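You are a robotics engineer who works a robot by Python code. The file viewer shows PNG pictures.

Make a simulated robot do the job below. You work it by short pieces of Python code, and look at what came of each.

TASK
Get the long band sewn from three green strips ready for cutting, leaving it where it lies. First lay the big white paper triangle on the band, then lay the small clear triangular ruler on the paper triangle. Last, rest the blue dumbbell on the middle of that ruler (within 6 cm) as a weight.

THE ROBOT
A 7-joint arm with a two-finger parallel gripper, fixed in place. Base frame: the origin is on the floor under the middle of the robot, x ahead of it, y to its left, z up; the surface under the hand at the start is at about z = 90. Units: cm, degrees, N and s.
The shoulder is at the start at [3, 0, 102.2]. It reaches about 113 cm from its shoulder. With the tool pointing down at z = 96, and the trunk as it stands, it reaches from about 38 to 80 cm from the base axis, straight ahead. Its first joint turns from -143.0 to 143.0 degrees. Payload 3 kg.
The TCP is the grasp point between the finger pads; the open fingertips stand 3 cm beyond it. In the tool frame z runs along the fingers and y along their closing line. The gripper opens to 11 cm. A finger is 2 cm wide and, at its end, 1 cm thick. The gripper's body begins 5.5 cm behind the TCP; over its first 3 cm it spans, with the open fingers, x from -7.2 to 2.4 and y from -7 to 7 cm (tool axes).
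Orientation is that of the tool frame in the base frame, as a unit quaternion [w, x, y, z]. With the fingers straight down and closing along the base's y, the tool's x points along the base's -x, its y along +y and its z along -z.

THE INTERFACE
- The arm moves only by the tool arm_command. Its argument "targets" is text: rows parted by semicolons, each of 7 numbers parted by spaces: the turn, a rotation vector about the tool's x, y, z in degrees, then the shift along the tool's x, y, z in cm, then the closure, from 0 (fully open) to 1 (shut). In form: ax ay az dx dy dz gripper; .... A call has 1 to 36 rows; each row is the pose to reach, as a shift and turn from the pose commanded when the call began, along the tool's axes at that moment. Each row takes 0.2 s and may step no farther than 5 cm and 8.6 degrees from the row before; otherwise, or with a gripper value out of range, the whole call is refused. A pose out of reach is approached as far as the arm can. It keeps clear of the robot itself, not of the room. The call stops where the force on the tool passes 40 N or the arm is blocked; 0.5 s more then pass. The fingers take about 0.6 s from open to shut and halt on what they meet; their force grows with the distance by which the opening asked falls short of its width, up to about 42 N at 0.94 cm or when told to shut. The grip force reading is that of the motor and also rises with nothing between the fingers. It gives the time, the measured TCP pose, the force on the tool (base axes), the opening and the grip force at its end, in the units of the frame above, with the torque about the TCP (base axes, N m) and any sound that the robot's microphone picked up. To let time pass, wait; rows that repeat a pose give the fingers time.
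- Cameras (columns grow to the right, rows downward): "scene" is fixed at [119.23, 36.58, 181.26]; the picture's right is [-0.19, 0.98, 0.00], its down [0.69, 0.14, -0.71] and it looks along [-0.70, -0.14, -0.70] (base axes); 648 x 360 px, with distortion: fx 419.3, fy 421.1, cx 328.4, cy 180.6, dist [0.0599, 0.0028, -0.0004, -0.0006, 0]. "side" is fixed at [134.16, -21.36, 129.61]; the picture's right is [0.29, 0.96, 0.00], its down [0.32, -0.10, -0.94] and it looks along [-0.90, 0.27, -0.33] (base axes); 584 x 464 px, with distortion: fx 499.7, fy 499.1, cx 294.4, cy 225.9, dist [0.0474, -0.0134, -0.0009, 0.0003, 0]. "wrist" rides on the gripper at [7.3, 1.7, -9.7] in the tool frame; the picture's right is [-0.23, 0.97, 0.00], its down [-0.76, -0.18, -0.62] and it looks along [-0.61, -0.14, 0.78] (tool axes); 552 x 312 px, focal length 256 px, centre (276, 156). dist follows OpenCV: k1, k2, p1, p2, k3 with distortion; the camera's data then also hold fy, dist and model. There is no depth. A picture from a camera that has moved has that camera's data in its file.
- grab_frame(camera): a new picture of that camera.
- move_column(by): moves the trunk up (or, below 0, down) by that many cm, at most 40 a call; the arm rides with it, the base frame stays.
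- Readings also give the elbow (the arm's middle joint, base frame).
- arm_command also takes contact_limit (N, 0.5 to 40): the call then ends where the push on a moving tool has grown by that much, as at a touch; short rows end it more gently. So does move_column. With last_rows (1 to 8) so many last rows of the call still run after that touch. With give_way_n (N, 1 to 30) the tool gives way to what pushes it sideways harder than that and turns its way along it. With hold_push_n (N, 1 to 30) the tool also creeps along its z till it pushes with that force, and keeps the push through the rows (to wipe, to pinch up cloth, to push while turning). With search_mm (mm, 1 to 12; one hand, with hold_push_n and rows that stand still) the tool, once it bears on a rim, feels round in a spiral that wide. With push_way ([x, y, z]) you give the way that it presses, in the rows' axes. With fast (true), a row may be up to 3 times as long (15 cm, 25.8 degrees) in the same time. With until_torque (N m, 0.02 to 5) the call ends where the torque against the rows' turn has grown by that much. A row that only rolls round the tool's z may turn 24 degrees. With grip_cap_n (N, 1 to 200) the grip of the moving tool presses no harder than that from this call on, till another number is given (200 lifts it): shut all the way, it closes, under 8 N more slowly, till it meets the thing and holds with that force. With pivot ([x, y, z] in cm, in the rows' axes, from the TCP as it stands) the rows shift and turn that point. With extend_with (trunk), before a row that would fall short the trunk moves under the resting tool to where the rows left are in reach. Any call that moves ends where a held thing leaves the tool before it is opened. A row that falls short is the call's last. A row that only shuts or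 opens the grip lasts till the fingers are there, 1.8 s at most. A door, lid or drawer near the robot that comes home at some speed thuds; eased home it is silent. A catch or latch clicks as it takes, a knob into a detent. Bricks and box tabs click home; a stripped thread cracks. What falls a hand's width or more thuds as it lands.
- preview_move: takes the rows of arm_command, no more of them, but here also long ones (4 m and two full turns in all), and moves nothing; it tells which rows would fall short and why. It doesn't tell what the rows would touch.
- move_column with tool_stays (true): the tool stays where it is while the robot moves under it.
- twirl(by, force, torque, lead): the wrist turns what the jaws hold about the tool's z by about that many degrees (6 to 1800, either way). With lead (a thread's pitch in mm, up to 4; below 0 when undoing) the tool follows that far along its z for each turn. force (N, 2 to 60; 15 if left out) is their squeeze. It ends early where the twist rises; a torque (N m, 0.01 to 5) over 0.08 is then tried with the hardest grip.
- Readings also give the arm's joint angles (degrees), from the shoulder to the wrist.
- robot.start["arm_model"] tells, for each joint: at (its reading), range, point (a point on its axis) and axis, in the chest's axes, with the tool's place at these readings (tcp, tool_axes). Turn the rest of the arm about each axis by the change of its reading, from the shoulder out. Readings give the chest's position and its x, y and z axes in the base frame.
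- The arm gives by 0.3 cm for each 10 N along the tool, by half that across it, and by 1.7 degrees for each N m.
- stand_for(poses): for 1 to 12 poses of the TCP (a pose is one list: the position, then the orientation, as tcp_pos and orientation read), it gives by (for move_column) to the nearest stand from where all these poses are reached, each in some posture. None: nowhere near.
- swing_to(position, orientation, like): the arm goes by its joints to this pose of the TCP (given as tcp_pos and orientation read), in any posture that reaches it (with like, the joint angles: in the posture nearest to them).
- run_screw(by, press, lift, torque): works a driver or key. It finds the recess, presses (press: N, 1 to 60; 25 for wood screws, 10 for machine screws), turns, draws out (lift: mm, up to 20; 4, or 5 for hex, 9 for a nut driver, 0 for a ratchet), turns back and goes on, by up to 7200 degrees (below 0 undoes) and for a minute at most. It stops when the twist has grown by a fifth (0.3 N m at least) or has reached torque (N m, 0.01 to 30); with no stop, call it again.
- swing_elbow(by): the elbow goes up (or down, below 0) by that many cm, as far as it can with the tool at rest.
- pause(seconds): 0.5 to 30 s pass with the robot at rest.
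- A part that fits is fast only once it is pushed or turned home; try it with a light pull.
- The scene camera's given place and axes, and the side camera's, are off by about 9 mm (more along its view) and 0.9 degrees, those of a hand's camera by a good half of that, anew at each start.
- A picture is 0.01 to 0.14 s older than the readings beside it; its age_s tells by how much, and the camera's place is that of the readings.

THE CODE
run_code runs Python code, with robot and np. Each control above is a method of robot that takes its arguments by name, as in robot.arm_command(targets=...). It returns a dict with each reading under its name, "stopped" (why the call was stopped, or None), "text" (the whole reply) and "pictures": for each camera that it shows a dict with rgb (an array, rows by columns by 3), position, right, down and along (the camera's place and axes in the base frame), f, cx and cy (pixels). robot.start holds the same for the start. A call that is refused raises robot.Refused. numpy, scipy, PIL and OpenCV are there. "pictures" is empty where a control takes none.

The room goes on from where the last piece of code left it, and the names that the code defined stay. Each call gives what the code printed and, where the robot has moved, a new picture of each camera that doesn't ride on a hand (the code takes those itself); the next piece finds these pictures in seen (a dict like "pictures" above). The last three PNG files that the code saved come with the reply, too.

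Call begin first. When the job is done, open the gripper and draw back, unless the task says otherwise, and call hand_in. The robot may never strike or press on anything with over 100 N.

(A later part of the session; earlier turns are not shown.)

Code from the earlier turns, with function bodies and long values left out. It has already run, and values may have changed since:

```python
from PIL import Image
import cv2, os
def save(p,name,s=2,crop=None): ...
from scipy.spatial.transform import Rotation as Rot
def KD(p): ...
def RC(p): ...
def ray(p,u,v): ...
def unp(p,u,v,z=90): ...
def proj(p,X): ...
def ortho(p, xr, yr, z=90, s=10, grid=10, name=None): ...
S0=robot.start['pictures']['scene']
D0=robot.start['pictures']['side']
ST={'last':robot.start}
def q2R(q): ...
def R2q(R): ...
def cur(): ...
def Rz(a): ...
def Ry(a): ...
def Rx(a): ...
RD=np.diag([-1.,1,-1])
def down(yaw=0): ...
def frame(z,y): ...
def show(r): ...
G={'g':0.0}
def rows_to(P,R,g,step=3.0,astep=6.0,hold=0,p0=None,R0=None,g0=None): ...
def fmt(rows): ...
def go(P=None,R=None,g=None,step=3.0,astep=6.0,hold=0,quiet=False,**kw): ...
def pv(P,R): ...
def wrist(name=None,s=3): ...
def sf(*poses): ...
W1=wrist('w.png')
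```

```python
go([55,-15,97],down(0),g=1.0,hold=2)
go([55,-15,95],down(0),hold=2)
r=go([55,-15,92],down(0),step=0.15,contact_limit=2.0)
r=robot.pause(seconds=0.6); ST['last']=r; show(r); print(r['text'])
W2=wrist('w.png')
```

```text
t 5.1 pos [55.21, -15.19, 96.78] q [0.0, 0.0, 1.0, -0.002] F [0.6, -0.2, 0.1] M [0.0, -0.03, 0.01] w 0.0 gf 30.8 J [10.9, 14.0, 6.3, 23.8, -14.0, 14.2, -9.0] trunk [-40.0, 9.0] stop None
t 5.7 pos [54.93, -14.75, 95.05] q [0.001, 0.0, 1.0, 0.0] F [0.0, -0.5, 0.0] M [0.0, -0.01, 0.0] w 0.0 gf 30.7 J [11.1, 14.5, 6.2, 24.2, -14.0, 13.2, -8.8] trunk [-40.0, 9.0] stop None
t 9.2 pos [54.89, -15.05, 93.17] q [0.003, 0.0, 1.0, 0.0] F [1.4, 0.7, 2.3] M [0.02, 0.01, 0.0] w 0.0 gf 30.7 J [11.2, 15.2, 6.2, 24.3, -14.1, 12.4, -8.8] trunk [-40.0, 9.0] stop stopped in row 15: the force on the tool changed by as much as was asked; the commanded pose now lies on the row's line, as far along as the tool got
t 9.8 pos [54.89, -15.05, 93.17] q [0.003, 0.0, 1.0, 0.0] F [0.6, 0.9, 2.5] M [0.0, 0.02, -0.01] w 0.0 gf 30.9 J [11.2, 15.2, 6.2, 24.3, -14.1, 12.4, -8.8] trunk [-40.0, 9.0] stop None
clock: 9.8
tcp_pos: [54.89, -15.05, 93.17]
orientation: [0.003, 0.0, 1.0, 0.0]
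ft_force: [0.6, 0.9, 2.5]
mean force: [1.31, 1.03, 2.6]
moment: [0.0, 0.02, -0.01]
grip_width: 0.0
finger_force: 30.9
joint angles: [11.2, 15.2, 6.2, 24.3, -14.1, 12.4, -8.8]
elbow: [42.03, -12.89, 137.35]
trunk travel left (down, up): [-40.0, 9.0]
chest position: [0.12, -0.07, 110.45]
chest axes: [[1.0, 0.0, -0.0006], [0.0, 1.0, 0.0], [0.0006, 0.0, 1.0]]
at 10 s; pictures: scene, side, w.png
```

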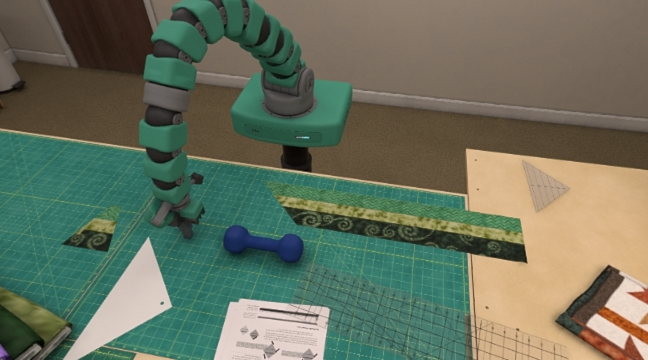

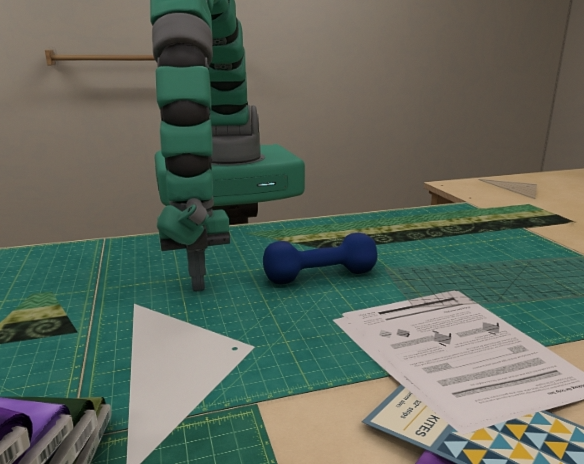

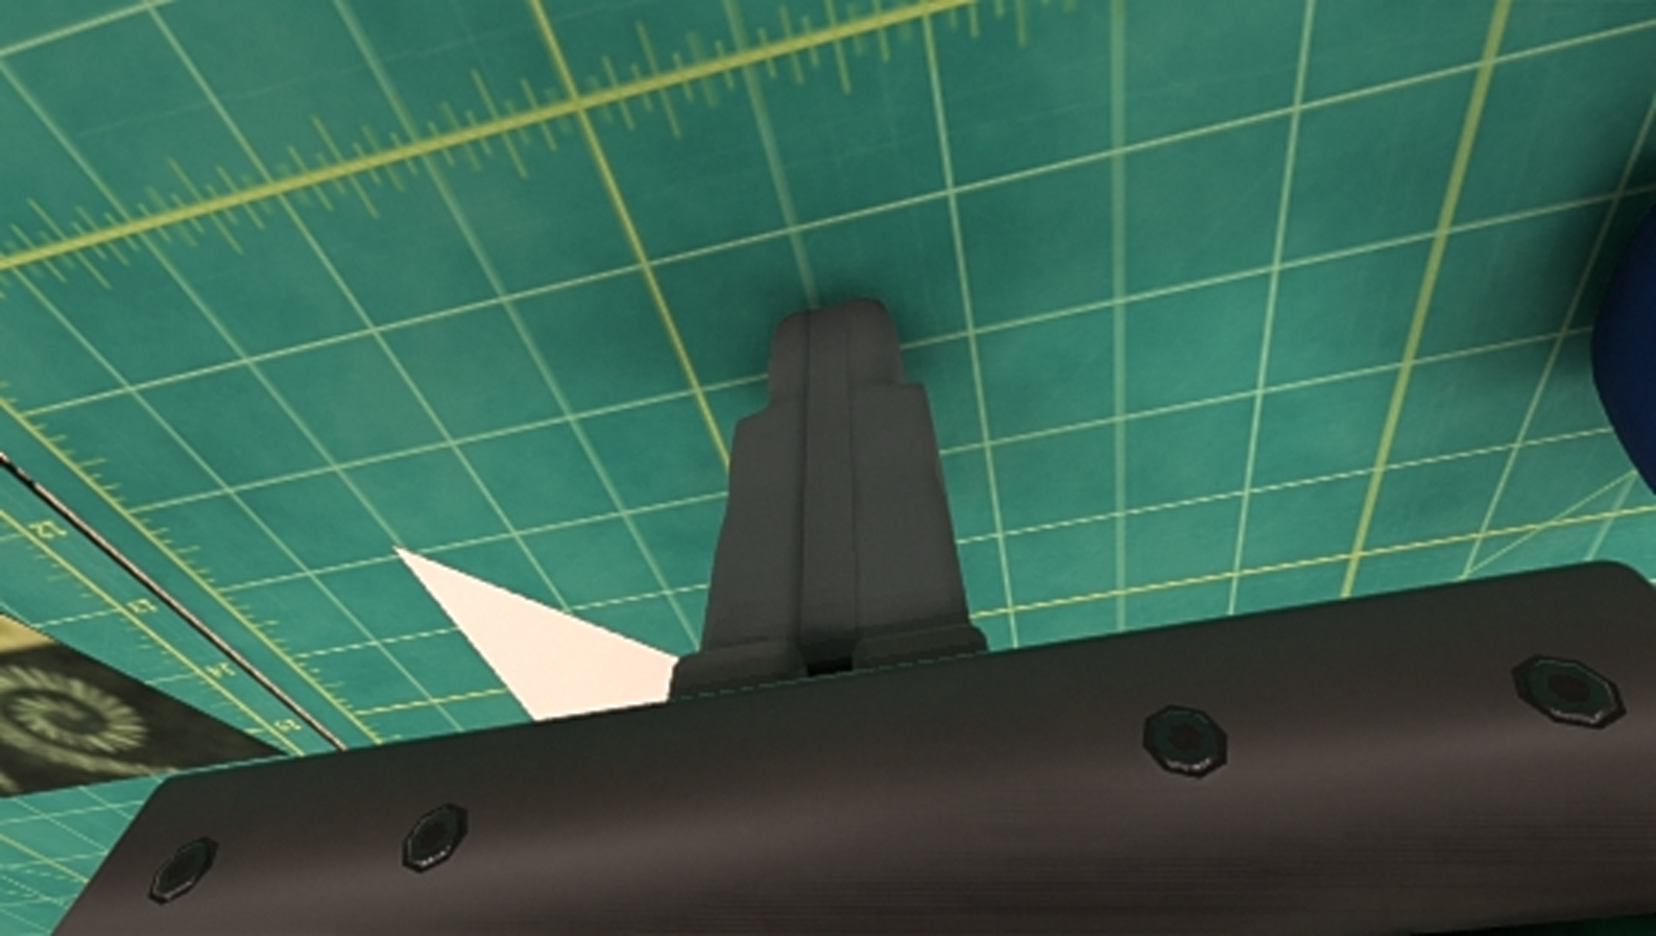

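```python
CM={'p':cur()[0],'R':cur()[1]}
def cmd(): return CM['p'].copy(),CM['R'].copy()
def sync():
    CM['p'],CM['R']=cur()
def send(rows,quiet=False,blend=0.25,**kw):
    p0,R0=cmd()
    r=robot.arm_command(targets=fmt(rows),**kw); ST['last']=r
    G['g']=rows[-1][6]
    pm,Rm=cur()
    pe=p0+R0@np.array(rows[-1][3:6]); Re=R0@Rot.from_rotvec(rows[-1][:3],degrees=True).as_matrix()
    if r['stopped'] or 'hold_push_n' in kw or 'give_way_n' in kw or 'pivot' in kw or np.linalg.norm(pm-pe)>1.2:
        sync()
    else:
        b=blend if np.linalg.norm(r['ft_force'])<2.5 else 0
        CM['p']=pe+b*(pm-pe)
        CM['R']=Re@Rot.from_rotvec(b*Rot.from_matrix(Re.T@Rm).as_rotvec()).as_matrix()
    if not quiet: show(r)
    return r
def go(P=None,R=None,g=None,step=3.0,astep=6.0,hold=0,quiet=False,**kw):
    p0,R0=cmd()
    if P is None: P=p0
    if R is None: R=R0
    if g is None: g=G['g']
    for it in range(10):
        p0,R0=cmd()
        rows=rows_to(P,R,g,step,astep,hold,p0=p0,R0=R0)
        last=len(rows)<=36
        r=send(rows[:36],quiet=True,**kw)
        if last or r['stopped']: break
    if not quiet: show(r)
    return r
def pause(s=0.6):
    r=robot.pause(seconds=s); ST['last']=r; print('pos',r['tcp_pos'],'meanF',r.get('mean force'),'M',r['moment'],'w',r['grip_width']); return r
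go([55,-15,96],down(0))
go([56,-21,95],down(0),g=0.0,hold=2)
W3=wrist('w1.png')
go([45,-30,105],down(0))
go([38,-32,108],down(-150),astep=8)
W4=wrist('w2.png')
ortho(W4,(10,50),(-65,-5),z=90.2,name='o1.png',s=20,grid=5)
```

```text
t 10.5 pos [54.9, -15.04, 95.95] q [-0.003, 0.0, 1.0, -0.001] F [-0.6, -0.1, 0.2] M [0.03, 0.02, 0.01] w 0.0 gf 30.4 J [11.0, 14.3, 6.2, 24.0, -13.9, 13.9, -8.9] trunk [-40.0, 9.0] stop None
t 11.7 pos [56.09, -20.96, 94.81] q [-0.003, 0.0, 1.0, 0.0] F [-0.2, 0.6, 0.1] M [0.04, 0.03, 0.0] w 11.02 gf 0.0 J [13.6, 15.8, 8.5, 21.8, -16.3, 15.2, -14.7] trunk [-40.0, 9.0] stop None
t 14.0 pos [45.01, -30.1, 104.96] q [-0.001, 0.0, 1.0, 0.0] F [-0.3, 0.5, 0.5] M [0.0, 0.02, 0.0] w 11.02 gf 0.0 J [26.5, 10.1, 11.1, 24.3, -24.1, 17.7, -23.2] trunk [-40.0, 9.0] stop None
t 18.3 pos [38.06, -31.97, 107.96] q [-0.001, 0.966, 0.258, -0.002] F [-0.9, 0.2, 0.0] M [-0.02, -0.01, 0.0] w 11.02 gf 0.1 J [49.8, 7.5, -10.5, 26.4, 24.2, 17.7, 93.5] trunk [-40.0, 9.0] stop None
at 18 s; pictures: scene, side, w1.png, w2.png, o1.png
```

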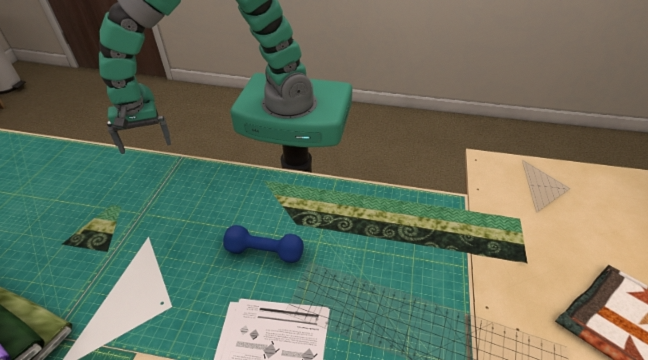

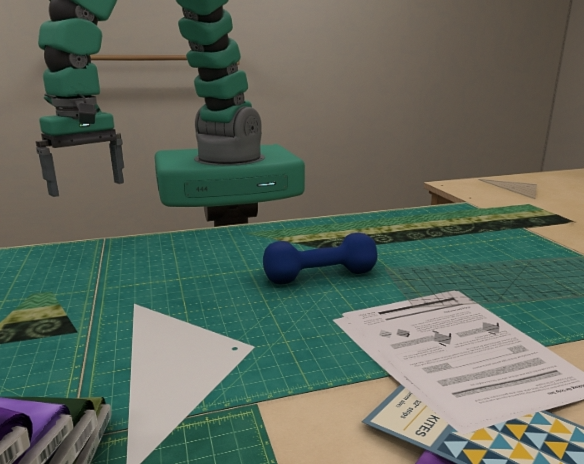

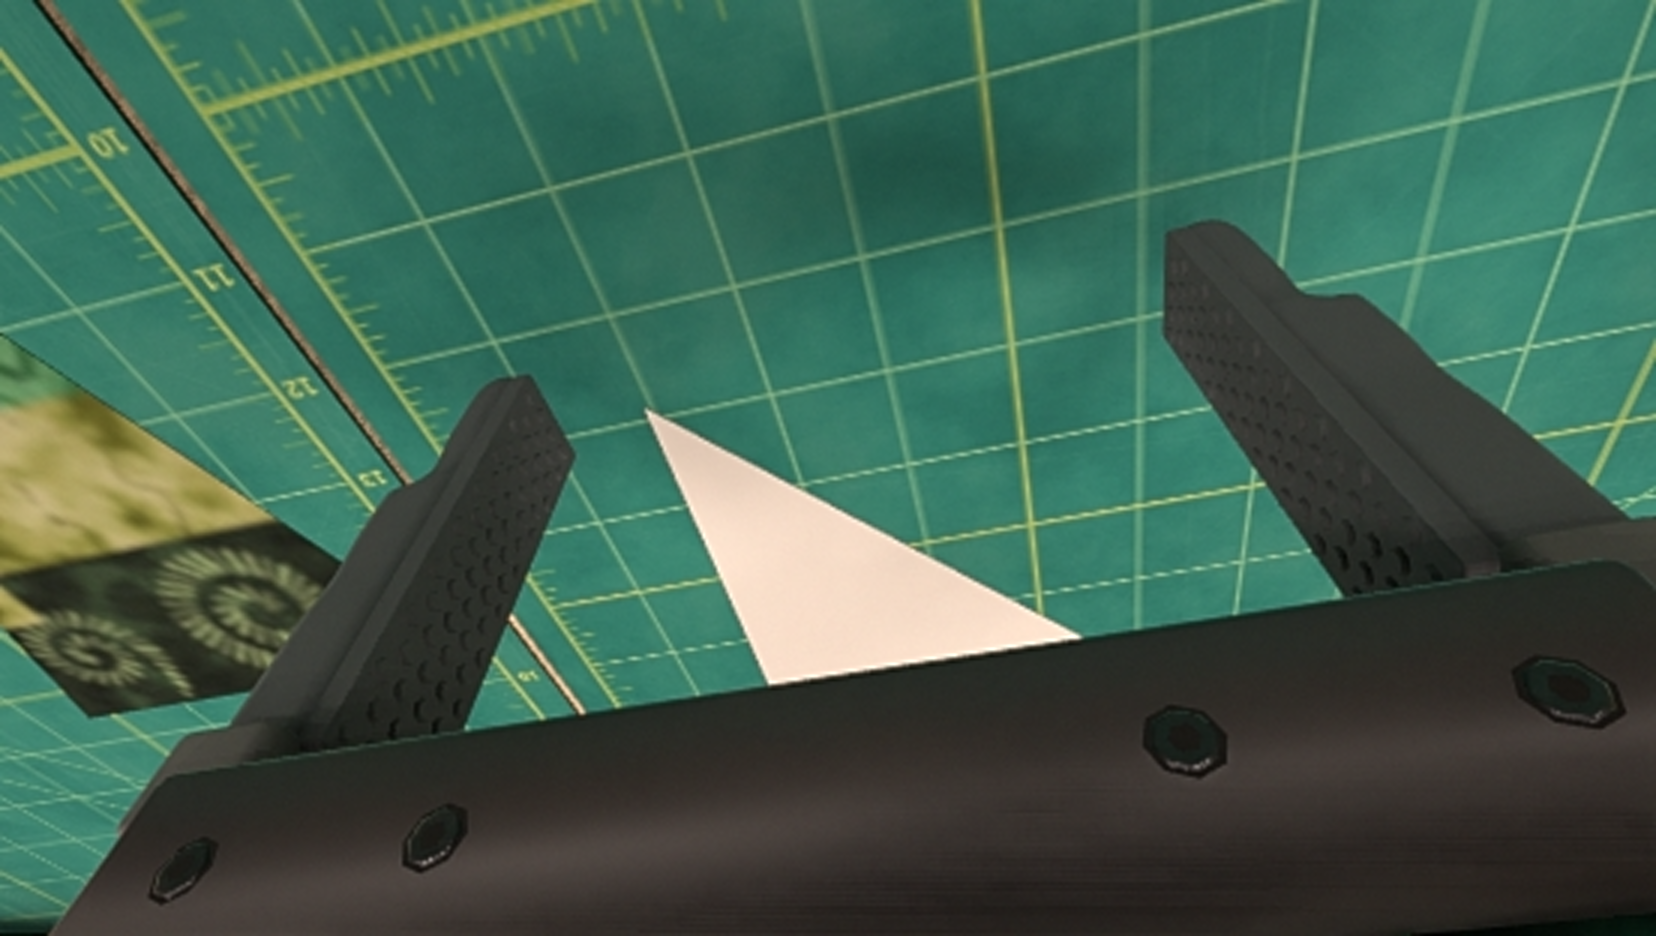

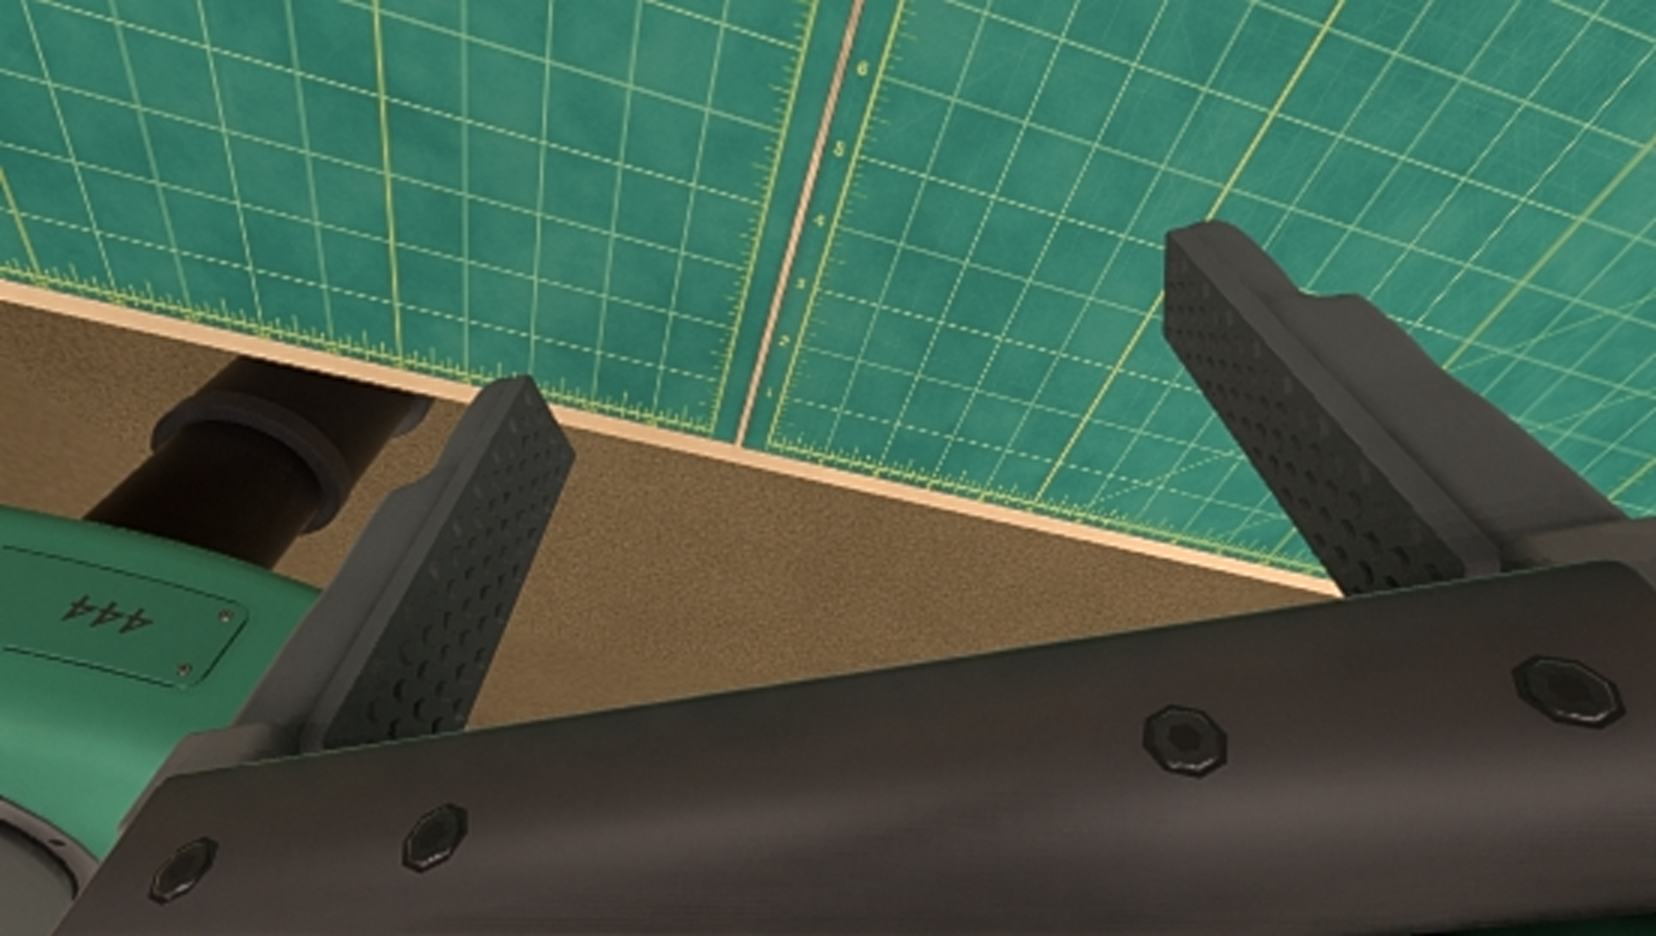

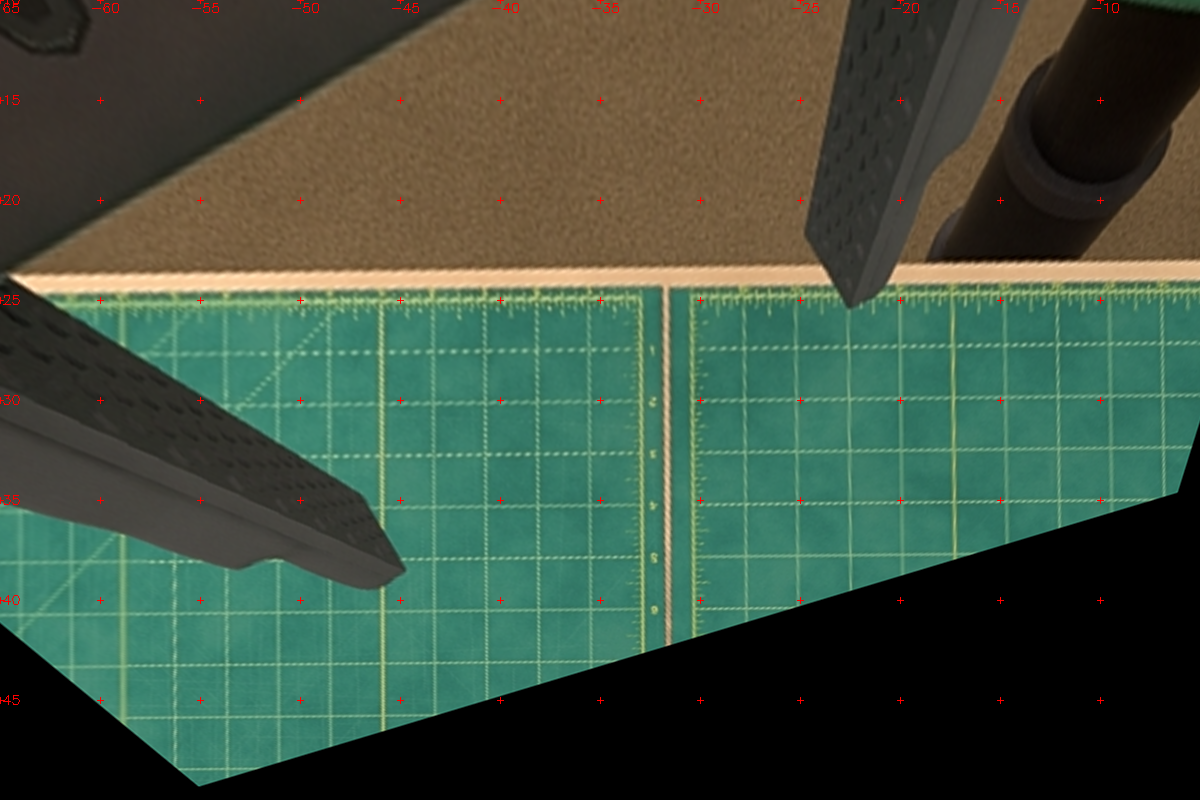

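```python
def wshot(name=None,s=3):
    p=wrist(name,s); p['tcp']=cur()[0]; p['Rt']=cur()[1]; return p
views=[]
for P,yaw in [([52,-30,108],-150),([58,-30,104],-120),([55,-18,106],-80),([50,-25,101],-40),([48,-28,108],0),([50,-30,99],0),([52,-36,106],50),([55,-38,104],90)]:
    r=go(P,down(yaw),astep=8,hold=1,quiet=True)
    print(r['joint angles'],r['stopped'],r['tcp_pos'])
    views.append(wshot())
ims=[cv2.resize(v['rgb'],None,fx=0.8,fy=0.8) for v in views]
Image.fromarray(np.vstack([np.hstack(ims[:4]),np.hstack(ims[4:])])).save('w.png')
for v in views[:3]:
    print((v['Rt'].T@(v['position']-v['tcp'])).round(2), (RC(v)@v['Rt']).round(4).tolist())
```

```text
[48.8, 11.8, -15.7, 19.0, 27.4, 22.3, 109.1] None [51.8, -29.8, 108.0]
[47.9, 15.7, -15.8, 15.3, 22.4, 22.8, 87.8] None [58.11, -29.95, 103.95]
[32.2, 11.3, -13.4, 21.5, 26.1, 19.8, 49.4] None [55.01, -17.92, 105.96]
[32.1, 12.3, -4.8, 24.2, 10.9, 15.5, 6.2] None [50.08, -25.08, 100.95]
[30.1, 10.3, 2.1, 23.0, -4.1, 19.0, -30.3] None [48.06, -28.07, 107.96]
[30.3, 14.0, 2.5, 22.7, -4.8, 15.7, -30.4] None [50.13, -29.84, 98.85]
[24.6, 14.5, 10.0, 17.2, -15.9, 22.3, -82.1] None [52.02, -36.08, 106.07]
[20.5, 17.0, 12.3, 14.0, -16.3, 23.7, -124.5] None [55.04, -38.14, 104.11]
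[ 7.31  1.71 -9.63] [[-0.2262, 0.9741, 0.0002], [-0.7626, -0.177, -0.6221], [-0.606, -0.1409, 0.783]]
[ 7.44  1.69 -9.75] [[-0.227, 0.9739, -0.0016], [-0.762, -0.1786, -0.6224], [-0.6064, -0.1402, 0.7826]]
[ 7.28  1.83 -9.78] [[-0.2264, 0.9741, -0.0015], [-0.7626, -0.1782, -0.6219], [-0.606, -0.1397, 0.7831]]
at 32 s; pictures: scene, side, w.png
```

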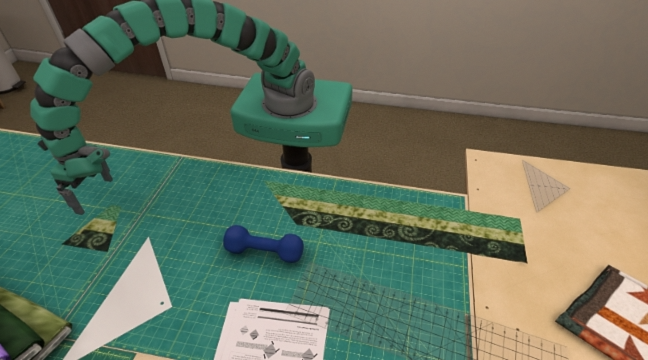

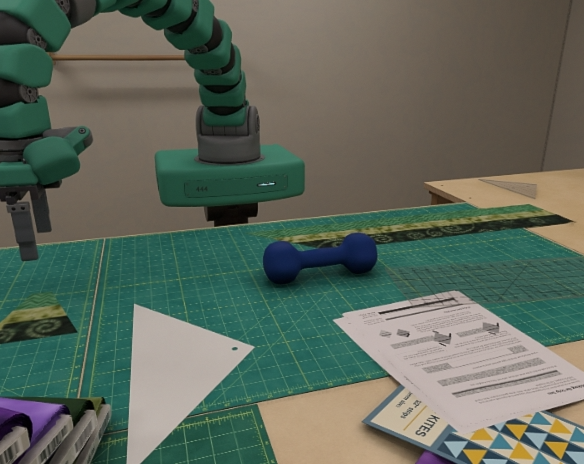

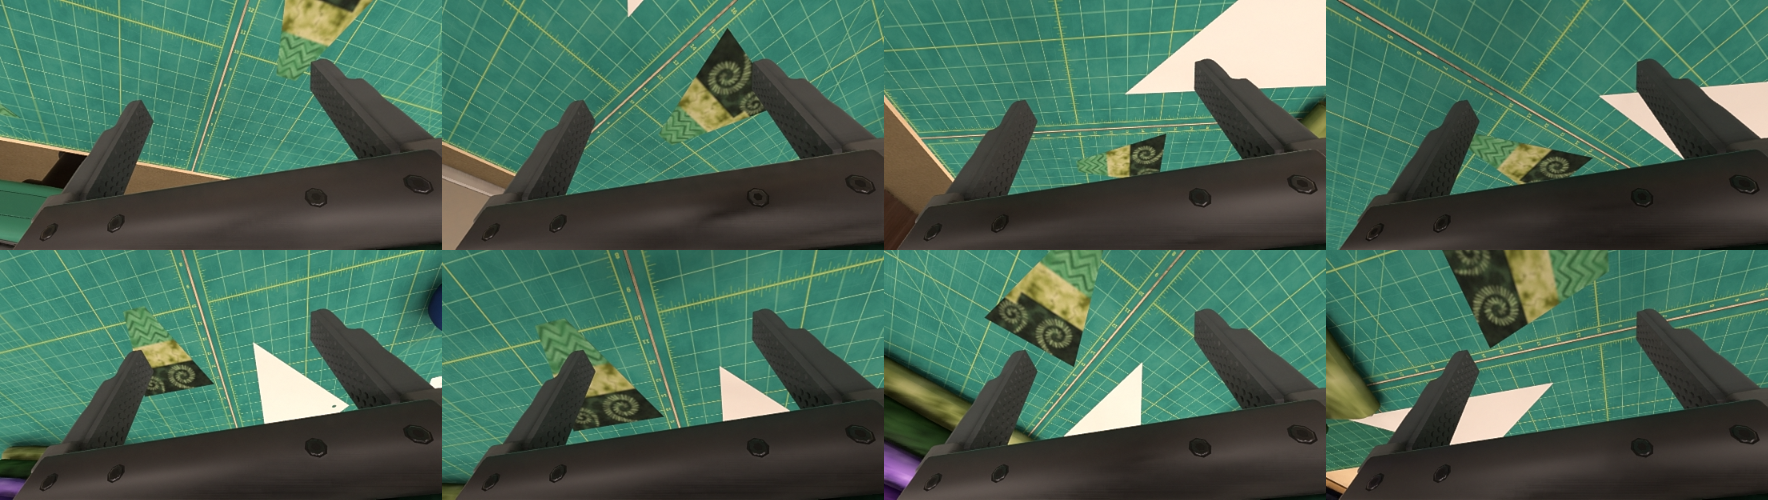

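```python
from scipy.optimize import least_squares
mask=np.full((312,552),255,np.uint8)
poly=np.array([(535,360),(485,368),(428,460),(372,490),(220,715),(160,735),(20,936),(1656,936),(1656,510),(1375,283),(1315,280),(1230,205),(1152,220),(1150,345),(1315,590),(485,712),(592,455)])/3
cv2.fillPoly(mask,[poly.astype(np.int32)],0)
def corr(p,x):
    q=dict(p); R=RC(p)
    q['position']=np.array(p['position'])+R.T@x[:3]
    R2=Rot.from_rotvec(x[3:6],degrees=True).as_matrix()@R
    q['right'],q['down'],q['along']=R2
    return q
def unpv(p,uv,z):
    K,D=KD(p); n=cv2.undistortPoints(np.array(uv,float).reshape(-1,1,2),K,D).reshape(-1,2)
    d=np.c_[n,np.ones(len(n))]@RC(p); o=np.array(p['position'])
    return o+d*((z-o[2])/d[:,2])[:,None]
ZM=90.2
def prep(p,xr,yr,s,m=None,maxd=45):
    im=ortho(p,xr,yr,z=ZM,s=s,grid=0).astype(np.float32)
    q=dict(p); q['rgb']=m if m is not None else np.full(p['rgb'].shape[:2],255,np.uint8)
    mm=ortho(q,xr,yr,z=ZM,s=s,grid=0)>250
    xs=np.arange(xr[0],xr[1],1/s); ys=np.arange(yr[0],yr[1],1/s); Xg,Yg=np.meshgrid(xs,ys,indexing='ij')
    mm&=np.sqrt((Xg-p['position'][0])**2+(Yg-p['position'][1])**2+(ZM-p['position'][2])**2)<maxd
    g=im.mean(2); g=cv2.GaussianBlur(g,(0,0),1.2)-cv2.GaussianBlur(g,(0,0),6)
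    return g,mm
def match(A,B,xr,yr,s,h=25,sr=11,stp=25,thr=0.6):
    (ga,ma),(gb,mb)=A,B; out=[]
    for r in range(h+sr,ga.shape[0]-h-sr,stp):
        for c in range(h+sr,ga.shape[1]-h-sr,stp):
            if not ma[r-h:r+h,c-h:c+h].all() or not mb[r-h-sr:r+h+sr,c-h-sr:c+h+sr].all(): continue
            res=cv2.matchTemplate(gb[r-h-sr:r+h+sr,c-h-sr:c+h+sr],ga[r-h:r+h,c-h:c+h],cv2.TM_CCOEFF_NORMED)
            i,j=np.unravel_index(res.argmax(),res.shape)
            if res[i,j]<thr or i in(0,2*sr) or j in (0,2*sr): continue
            di=0.5*(res[i-1,j]-res[i+1,j])/(res[i-1,j]-2*res[i,j]+res[i+1,j]); dj=0.5*(res[i,j-1]-res[i,j+1])/(res[i,j-1]-2*res[i,j]+res[i,j+1])
            out.append((xr[0]+r/s,yr[0]+c/s,xr[0]+(r+i+di-sr)/s,yr[0]+(c+j+dj-sr)/s))
    return np.array(out)
allv=views+[W1,W3,W4]
xw=np.zeros(6); xr,yr=(25,78),(-60,-5)
for it in range(2):
    cv=[corr(v,xw) for v in allv]; PP=[prep(v,xr,yr,10,mask) for v in cv]; M=[]
    for i in range(len(cv)):
        for j in range(i+1,len(cv)):
            m=match(PP[i],PP[j],xr,yr,10,h=20,stp=20)
            if len(m): M.append((i,j,proj(cv[i],np.c_[m[:,:2],np.full(len(m),ZM)]),proj(cv[j],np.c_[m[:,2:],np.full(len(m),ZM)])))
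    def res(x):
        c=[corr(v,x) for v in allv]
        return np.concatenate([(unpv(c[i],a,ZM)-unpv(c[j],b,ZM))[:,:2].ravel() for i,j,a,b in M])
    r0=res(xw); sol=least_squares(res,xw,loss='soft_l1',f_scale=0.1); xw=sol.x
    print(len(r0),np.median(abs(r0)),np.median(abs(res(xw))),np.std(res(xw)),xw.round(3))
ims=[ortho(corr(v,xw),(40,75),(-50,-10),z=ZM,s=12,grid=5) for v in allv[:8]]
Image.fromarray(np.vstack([np.hstack(ims[:4]),np.hstack(ims[4:])])).save('w.png')
```

```text
4190 0.23984134338876117 0.060507286005528016 0.1131341953021667 [-0.225 -0.287  0.786  0.82   0.08  -0.57 ]
3840 0.06310381035719459 0.06350185259306862 0.1121481263106609 [-0.217 -0.289  0.792  0.823  0.095 -0.573]
at 32 s; pictures: w.png
```

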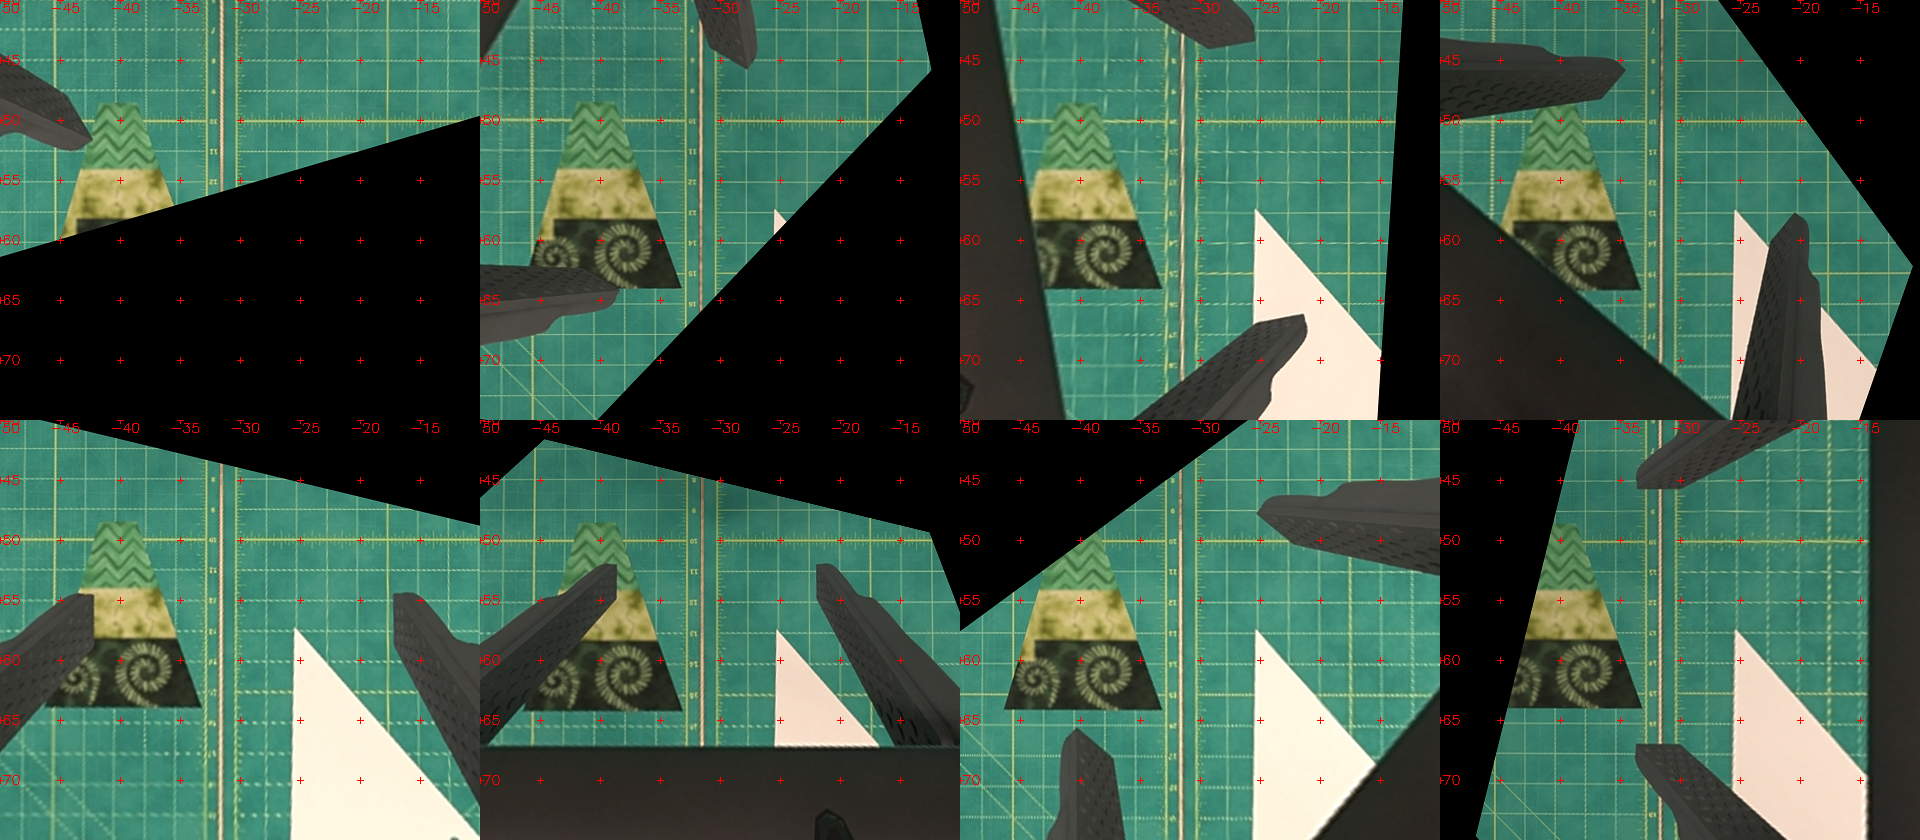

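```python
def wc(name=None,s=3): return corr(wshot(name,s),xw)
sv=[]
for P,R in [([50,-10,113],down(90)),([42,5,115],down(90)),([42,28,115],down(90)),([40,52,115],down(90)),([22,68,110],down(85))]:
    r=go(P,R,astep=8,hold=1,quiet=True)
    print(r['joint angles'],r['stopped'],r['tcp_pos'])
    sv.append(wc())
save(sv[-1],'w.png',3)
def mosaic(vs,xr,yr,s=10,z=ZM,grid=5,name=None):
    best=None
    xs=np.arange(xr[0],xr[1],1/s); ys=np.arange(yr[0],yr[1],1/s); Xg,Yg=np.meshgrid(xs,ys,indexing='ij')
    out=np.zeros((len(xs),len(ys),3),np.uint8); bd=np.full(Xg.shape,1e9)
    for p in vs:
        im=ortho(p,xr,yr,z=z,s=s,grid=grid)
        q=dict(p); q['rgb']=mask; mm=ortho(q,xr,yr,z=z,s=s,grid=0)>250
        d=np.hypot(Xg-p['position'][0],Yg-p['position'][1]); d[~mm]=1e8
        sel=d<bd; out[sel]=im[sel]; bd[sel]=d[sel]
    if name: Image.fromarray(out).save(name)
    return out
mosaic(sv,(0,75),(-15,100),s=15,name='o1.png');
```

```text
[10.0, 6.8, 2.3, 25.0, -5.3, 20.0, -98.7] None [49.89, -9.98, 113.09]
[-6.3, 2.2, -2.1, 29.4, 5.0, 18.6, -86.3] None [41.8, 5.01, 114.99]
[-26.9, 6.2, -9.9, 24.0, 20.5, 21.8, -65.6] None [42.05, 28.04, 115.01]
[-30.3, 14.9, -16.4, 10.3, 22.6, 29.8, -35.4] None [39.76, 51.96, 115.01]
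[-48.7, 22.4, -16.3, 2.0, 12.4, 33.8, -3.3] None [22.09, 68.05, 110.19]
at 43 s; pictures: scene, side, w.png, o1.png
```

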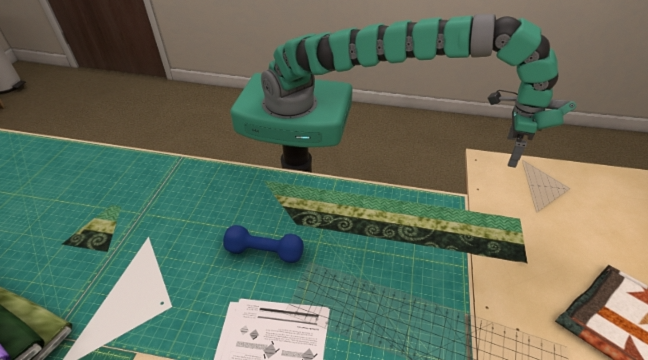

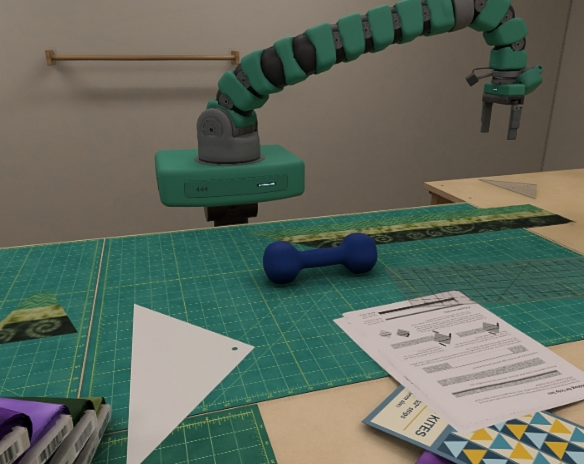

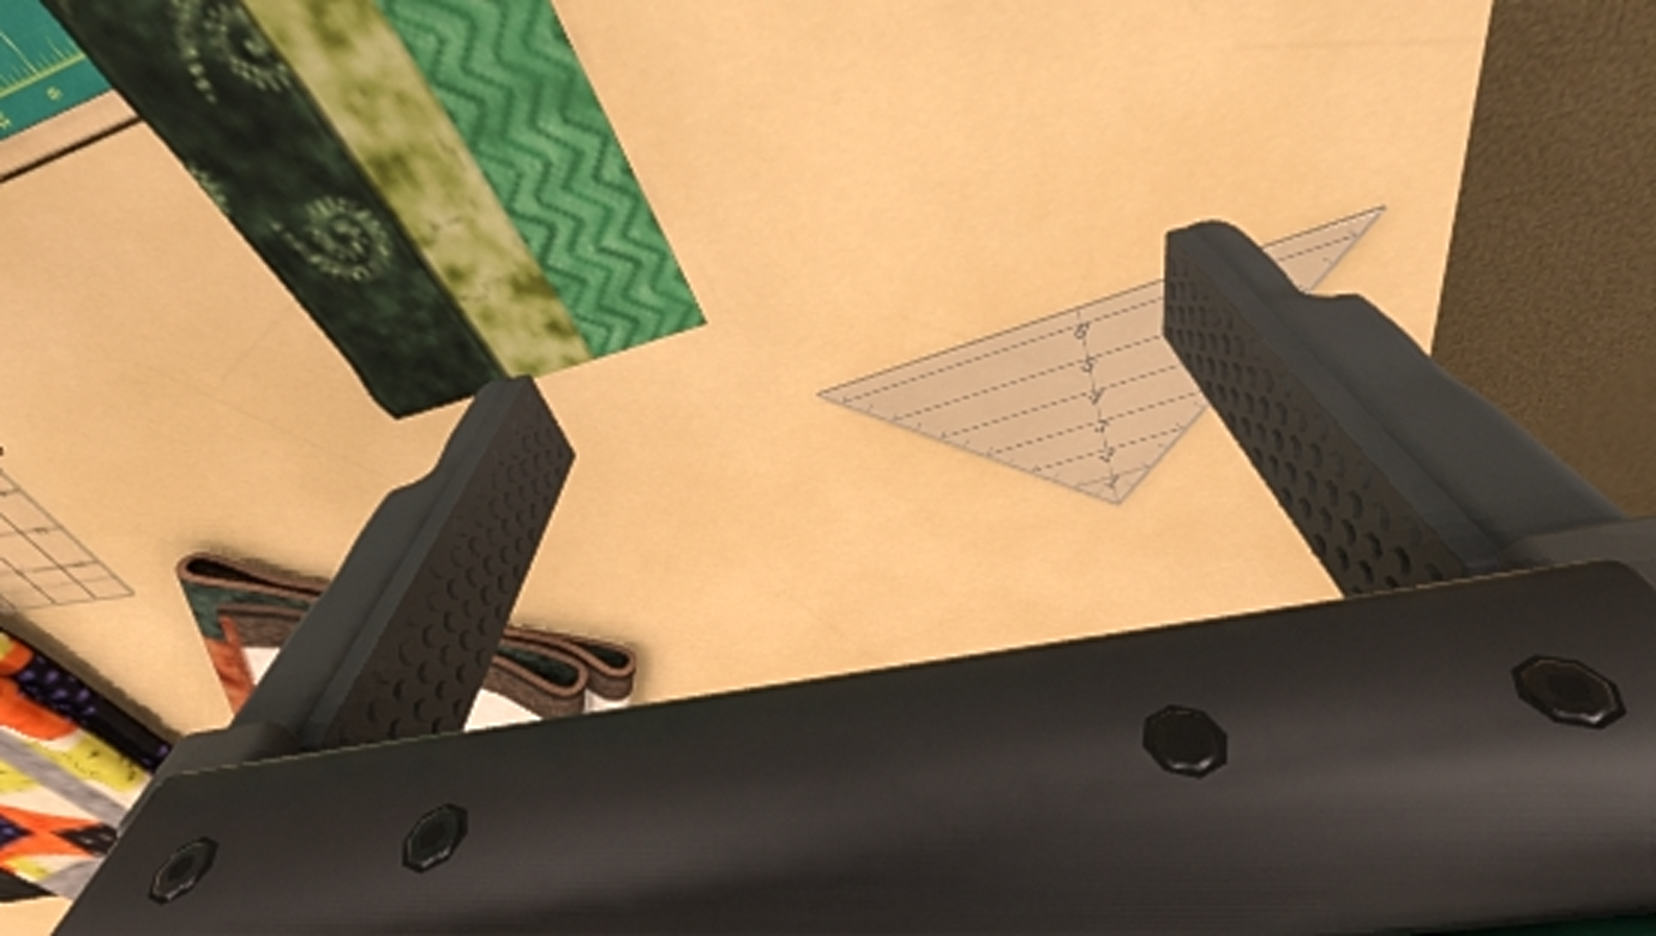

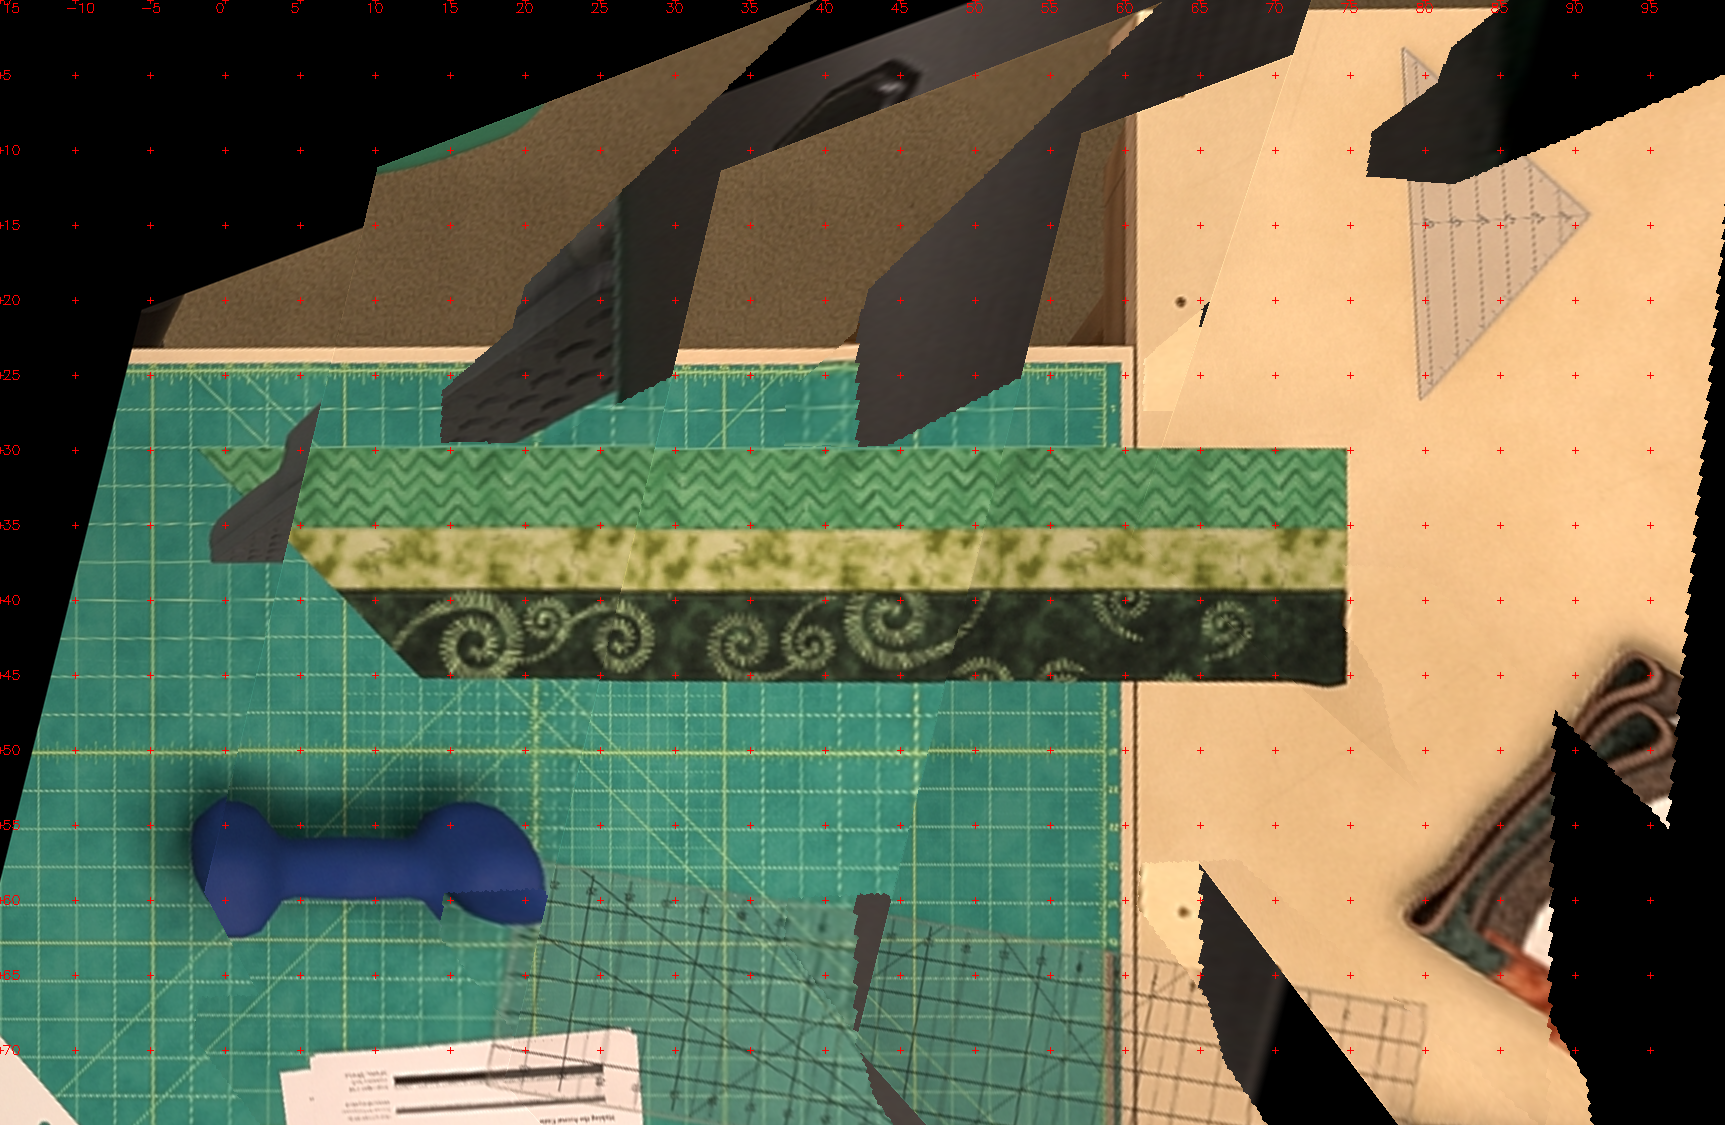

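```python
W1c=corr(W1,xw)
pts={'p1':unp(W1c,(721-1)/3,(180-1)/3,ZM),'p2':unp(W1c,(1120-1)/3,(444-1)/3,ZM),'hole':unp(W1c,(1066-1)/3,(447-1)/3,ZM),
 'f1':unp(W1c,(609-1)/3,(353-1)/3,ZM),'f2':unp(W1c,(370-1)/3,(408-1)/3,ZM),
 'r1':np.array([3.1,78.5,90.2]),'r2':np.array([14.3,91,90.2]),'r3':np.array([26.7,79.6,90.2]),'b1':np.array([29.9,-1.7,90.2]),'b2':np.array([45.2,13.1,90.2]),'b3':np.array([45.7,74.7,90.2]),'b4':np.array([29.9,74.8,90.2]),'pp':np.array([68.5,27,90.2]),'seam':np.array([24.1,-31.5,90.2])}
print({k:v.round(2).tolist() for k,v in pts.items()})
su=dict(p1=(446,711),p2=(516,918),hole=(486,909),r1=(1567,480),r2=(1711,566),r3=(1611,637),b1=(793,544),b2=(889,673),b3=(1582,790),b4=(1561,657),f1=(323,755),f2=(186,733),seam=(547,472))
du=dict(p1=(403,911),p2=(764,1042),hole=(704,1046),r1=(1436,539),r2=(1610,553),r3=(1608,597),b1=(745,703),b3=(1724,664),b4=(1590,613),f1=(232,996),seam=(313,717))
def fit(p,uu):
    X=np.array([pts[k] for k in uu]); U=(np.array(list(uu.values()))-1)/3
    f=lambda x: np.r_[(proj(corr(p,x),X)-U).ravel(),x[:3]/2,x[3:]/2]
    s=least_squares(f,np.zeros(6),loss='soft_l1'); print(s.x.round(2),np.abs(f(s.x)[:-6]).max().round(2),f(s.x)[:-6].std().round(2)); return s.x
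xs_=fit(S0,su); xd_=fit(D0,du)
def sc(): return corr(robot.grab_frame(camera='scene')['pictures']['scene'],xs_)
def sd(): return corr(robot.grab_frame(camera='side')['pictures']['side'],xd_)
go([45,30,115],down(45),astep=8,step=4)
go([60,-15,110],down(45),astep=8,step=4)
go([74,-20.5,100],down(90),g=0.3,hold=2)
W=wc('w.png',2)
ortho(corr(S0,xs_),(0,100),(-60,100),z=ZM,name='o1.png',s=9);
```

```text
{'p1': [57.42, -25.41, 90.2], 'p2': [75.54, -9.38, 90.2], 'hole': [75.06, -12.16, 90.2], 'f1': [63.97, -33.29, 90.2], 'f2': [64.06, -46.34, 90.2], 'r1': [3.1, 78.5, 90.2], 'r2': [14.3, 91.0, 90.2], 'r3': [26.7, 79.6, 90.2], 'b1': [29.9, -1.7, 90.2], 'b2': [45.2, 13.1, 90.2], 'b3': [45.7, 74.7, 90.2], 'b4': [29.9, 74.8, 90.2], 'pp': [68.5, 27.0, 90.2], 'seam': [24.1, -31.5, 90.2]}
[ 0.99  0.96 -0.38 -1.26  0.39  0.33] 0.89 0.39
[ 0.37  0.74 -0.33 -0.05  0.15 -0.25] 3.48 1.03
t 45.8 pos [44.74, 29.84, 114.93] q [0.0, -0.382, 0.924, 0.002] F [-0.4, 1.0, -0.3] M [-0.07, 0.0, -0.03] w 11.02 gf 0.1 J [-27.5, 8.0, -7.7, 22.0, 15.4, 22.7, -16.9] trunk [-40.0, 9.0] stop None
t 49.3 pos [60.27, -14.84, 110.21] q [-0.002, -0.382, 0.924, -0.001] F [0.4, 0.8, 0.3] M [-0.03, 0.0, -0.01] w 11.02 gf 0.1 J [5.5, 12.8, 7.6, 17.7, -12.7, 23.4, -55.7] trunk [-40.0, 9.0] stop None
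t 51.4 pos [73.95, -20.45, 100.1] q [0.0, 0.707, -0.707, -0.001] F [-0.1, 0.0, 0.2] M [-0.02, -0.01, 0.03] w 7.73 gf 0.0 J [4.2, 25.1, 8.1, 3.7, -4.0, 29.8, -109.8] trunk [-40.0, 9.0] stop None
at 51 s; pictures: scene, side, w.png, o1.png
```

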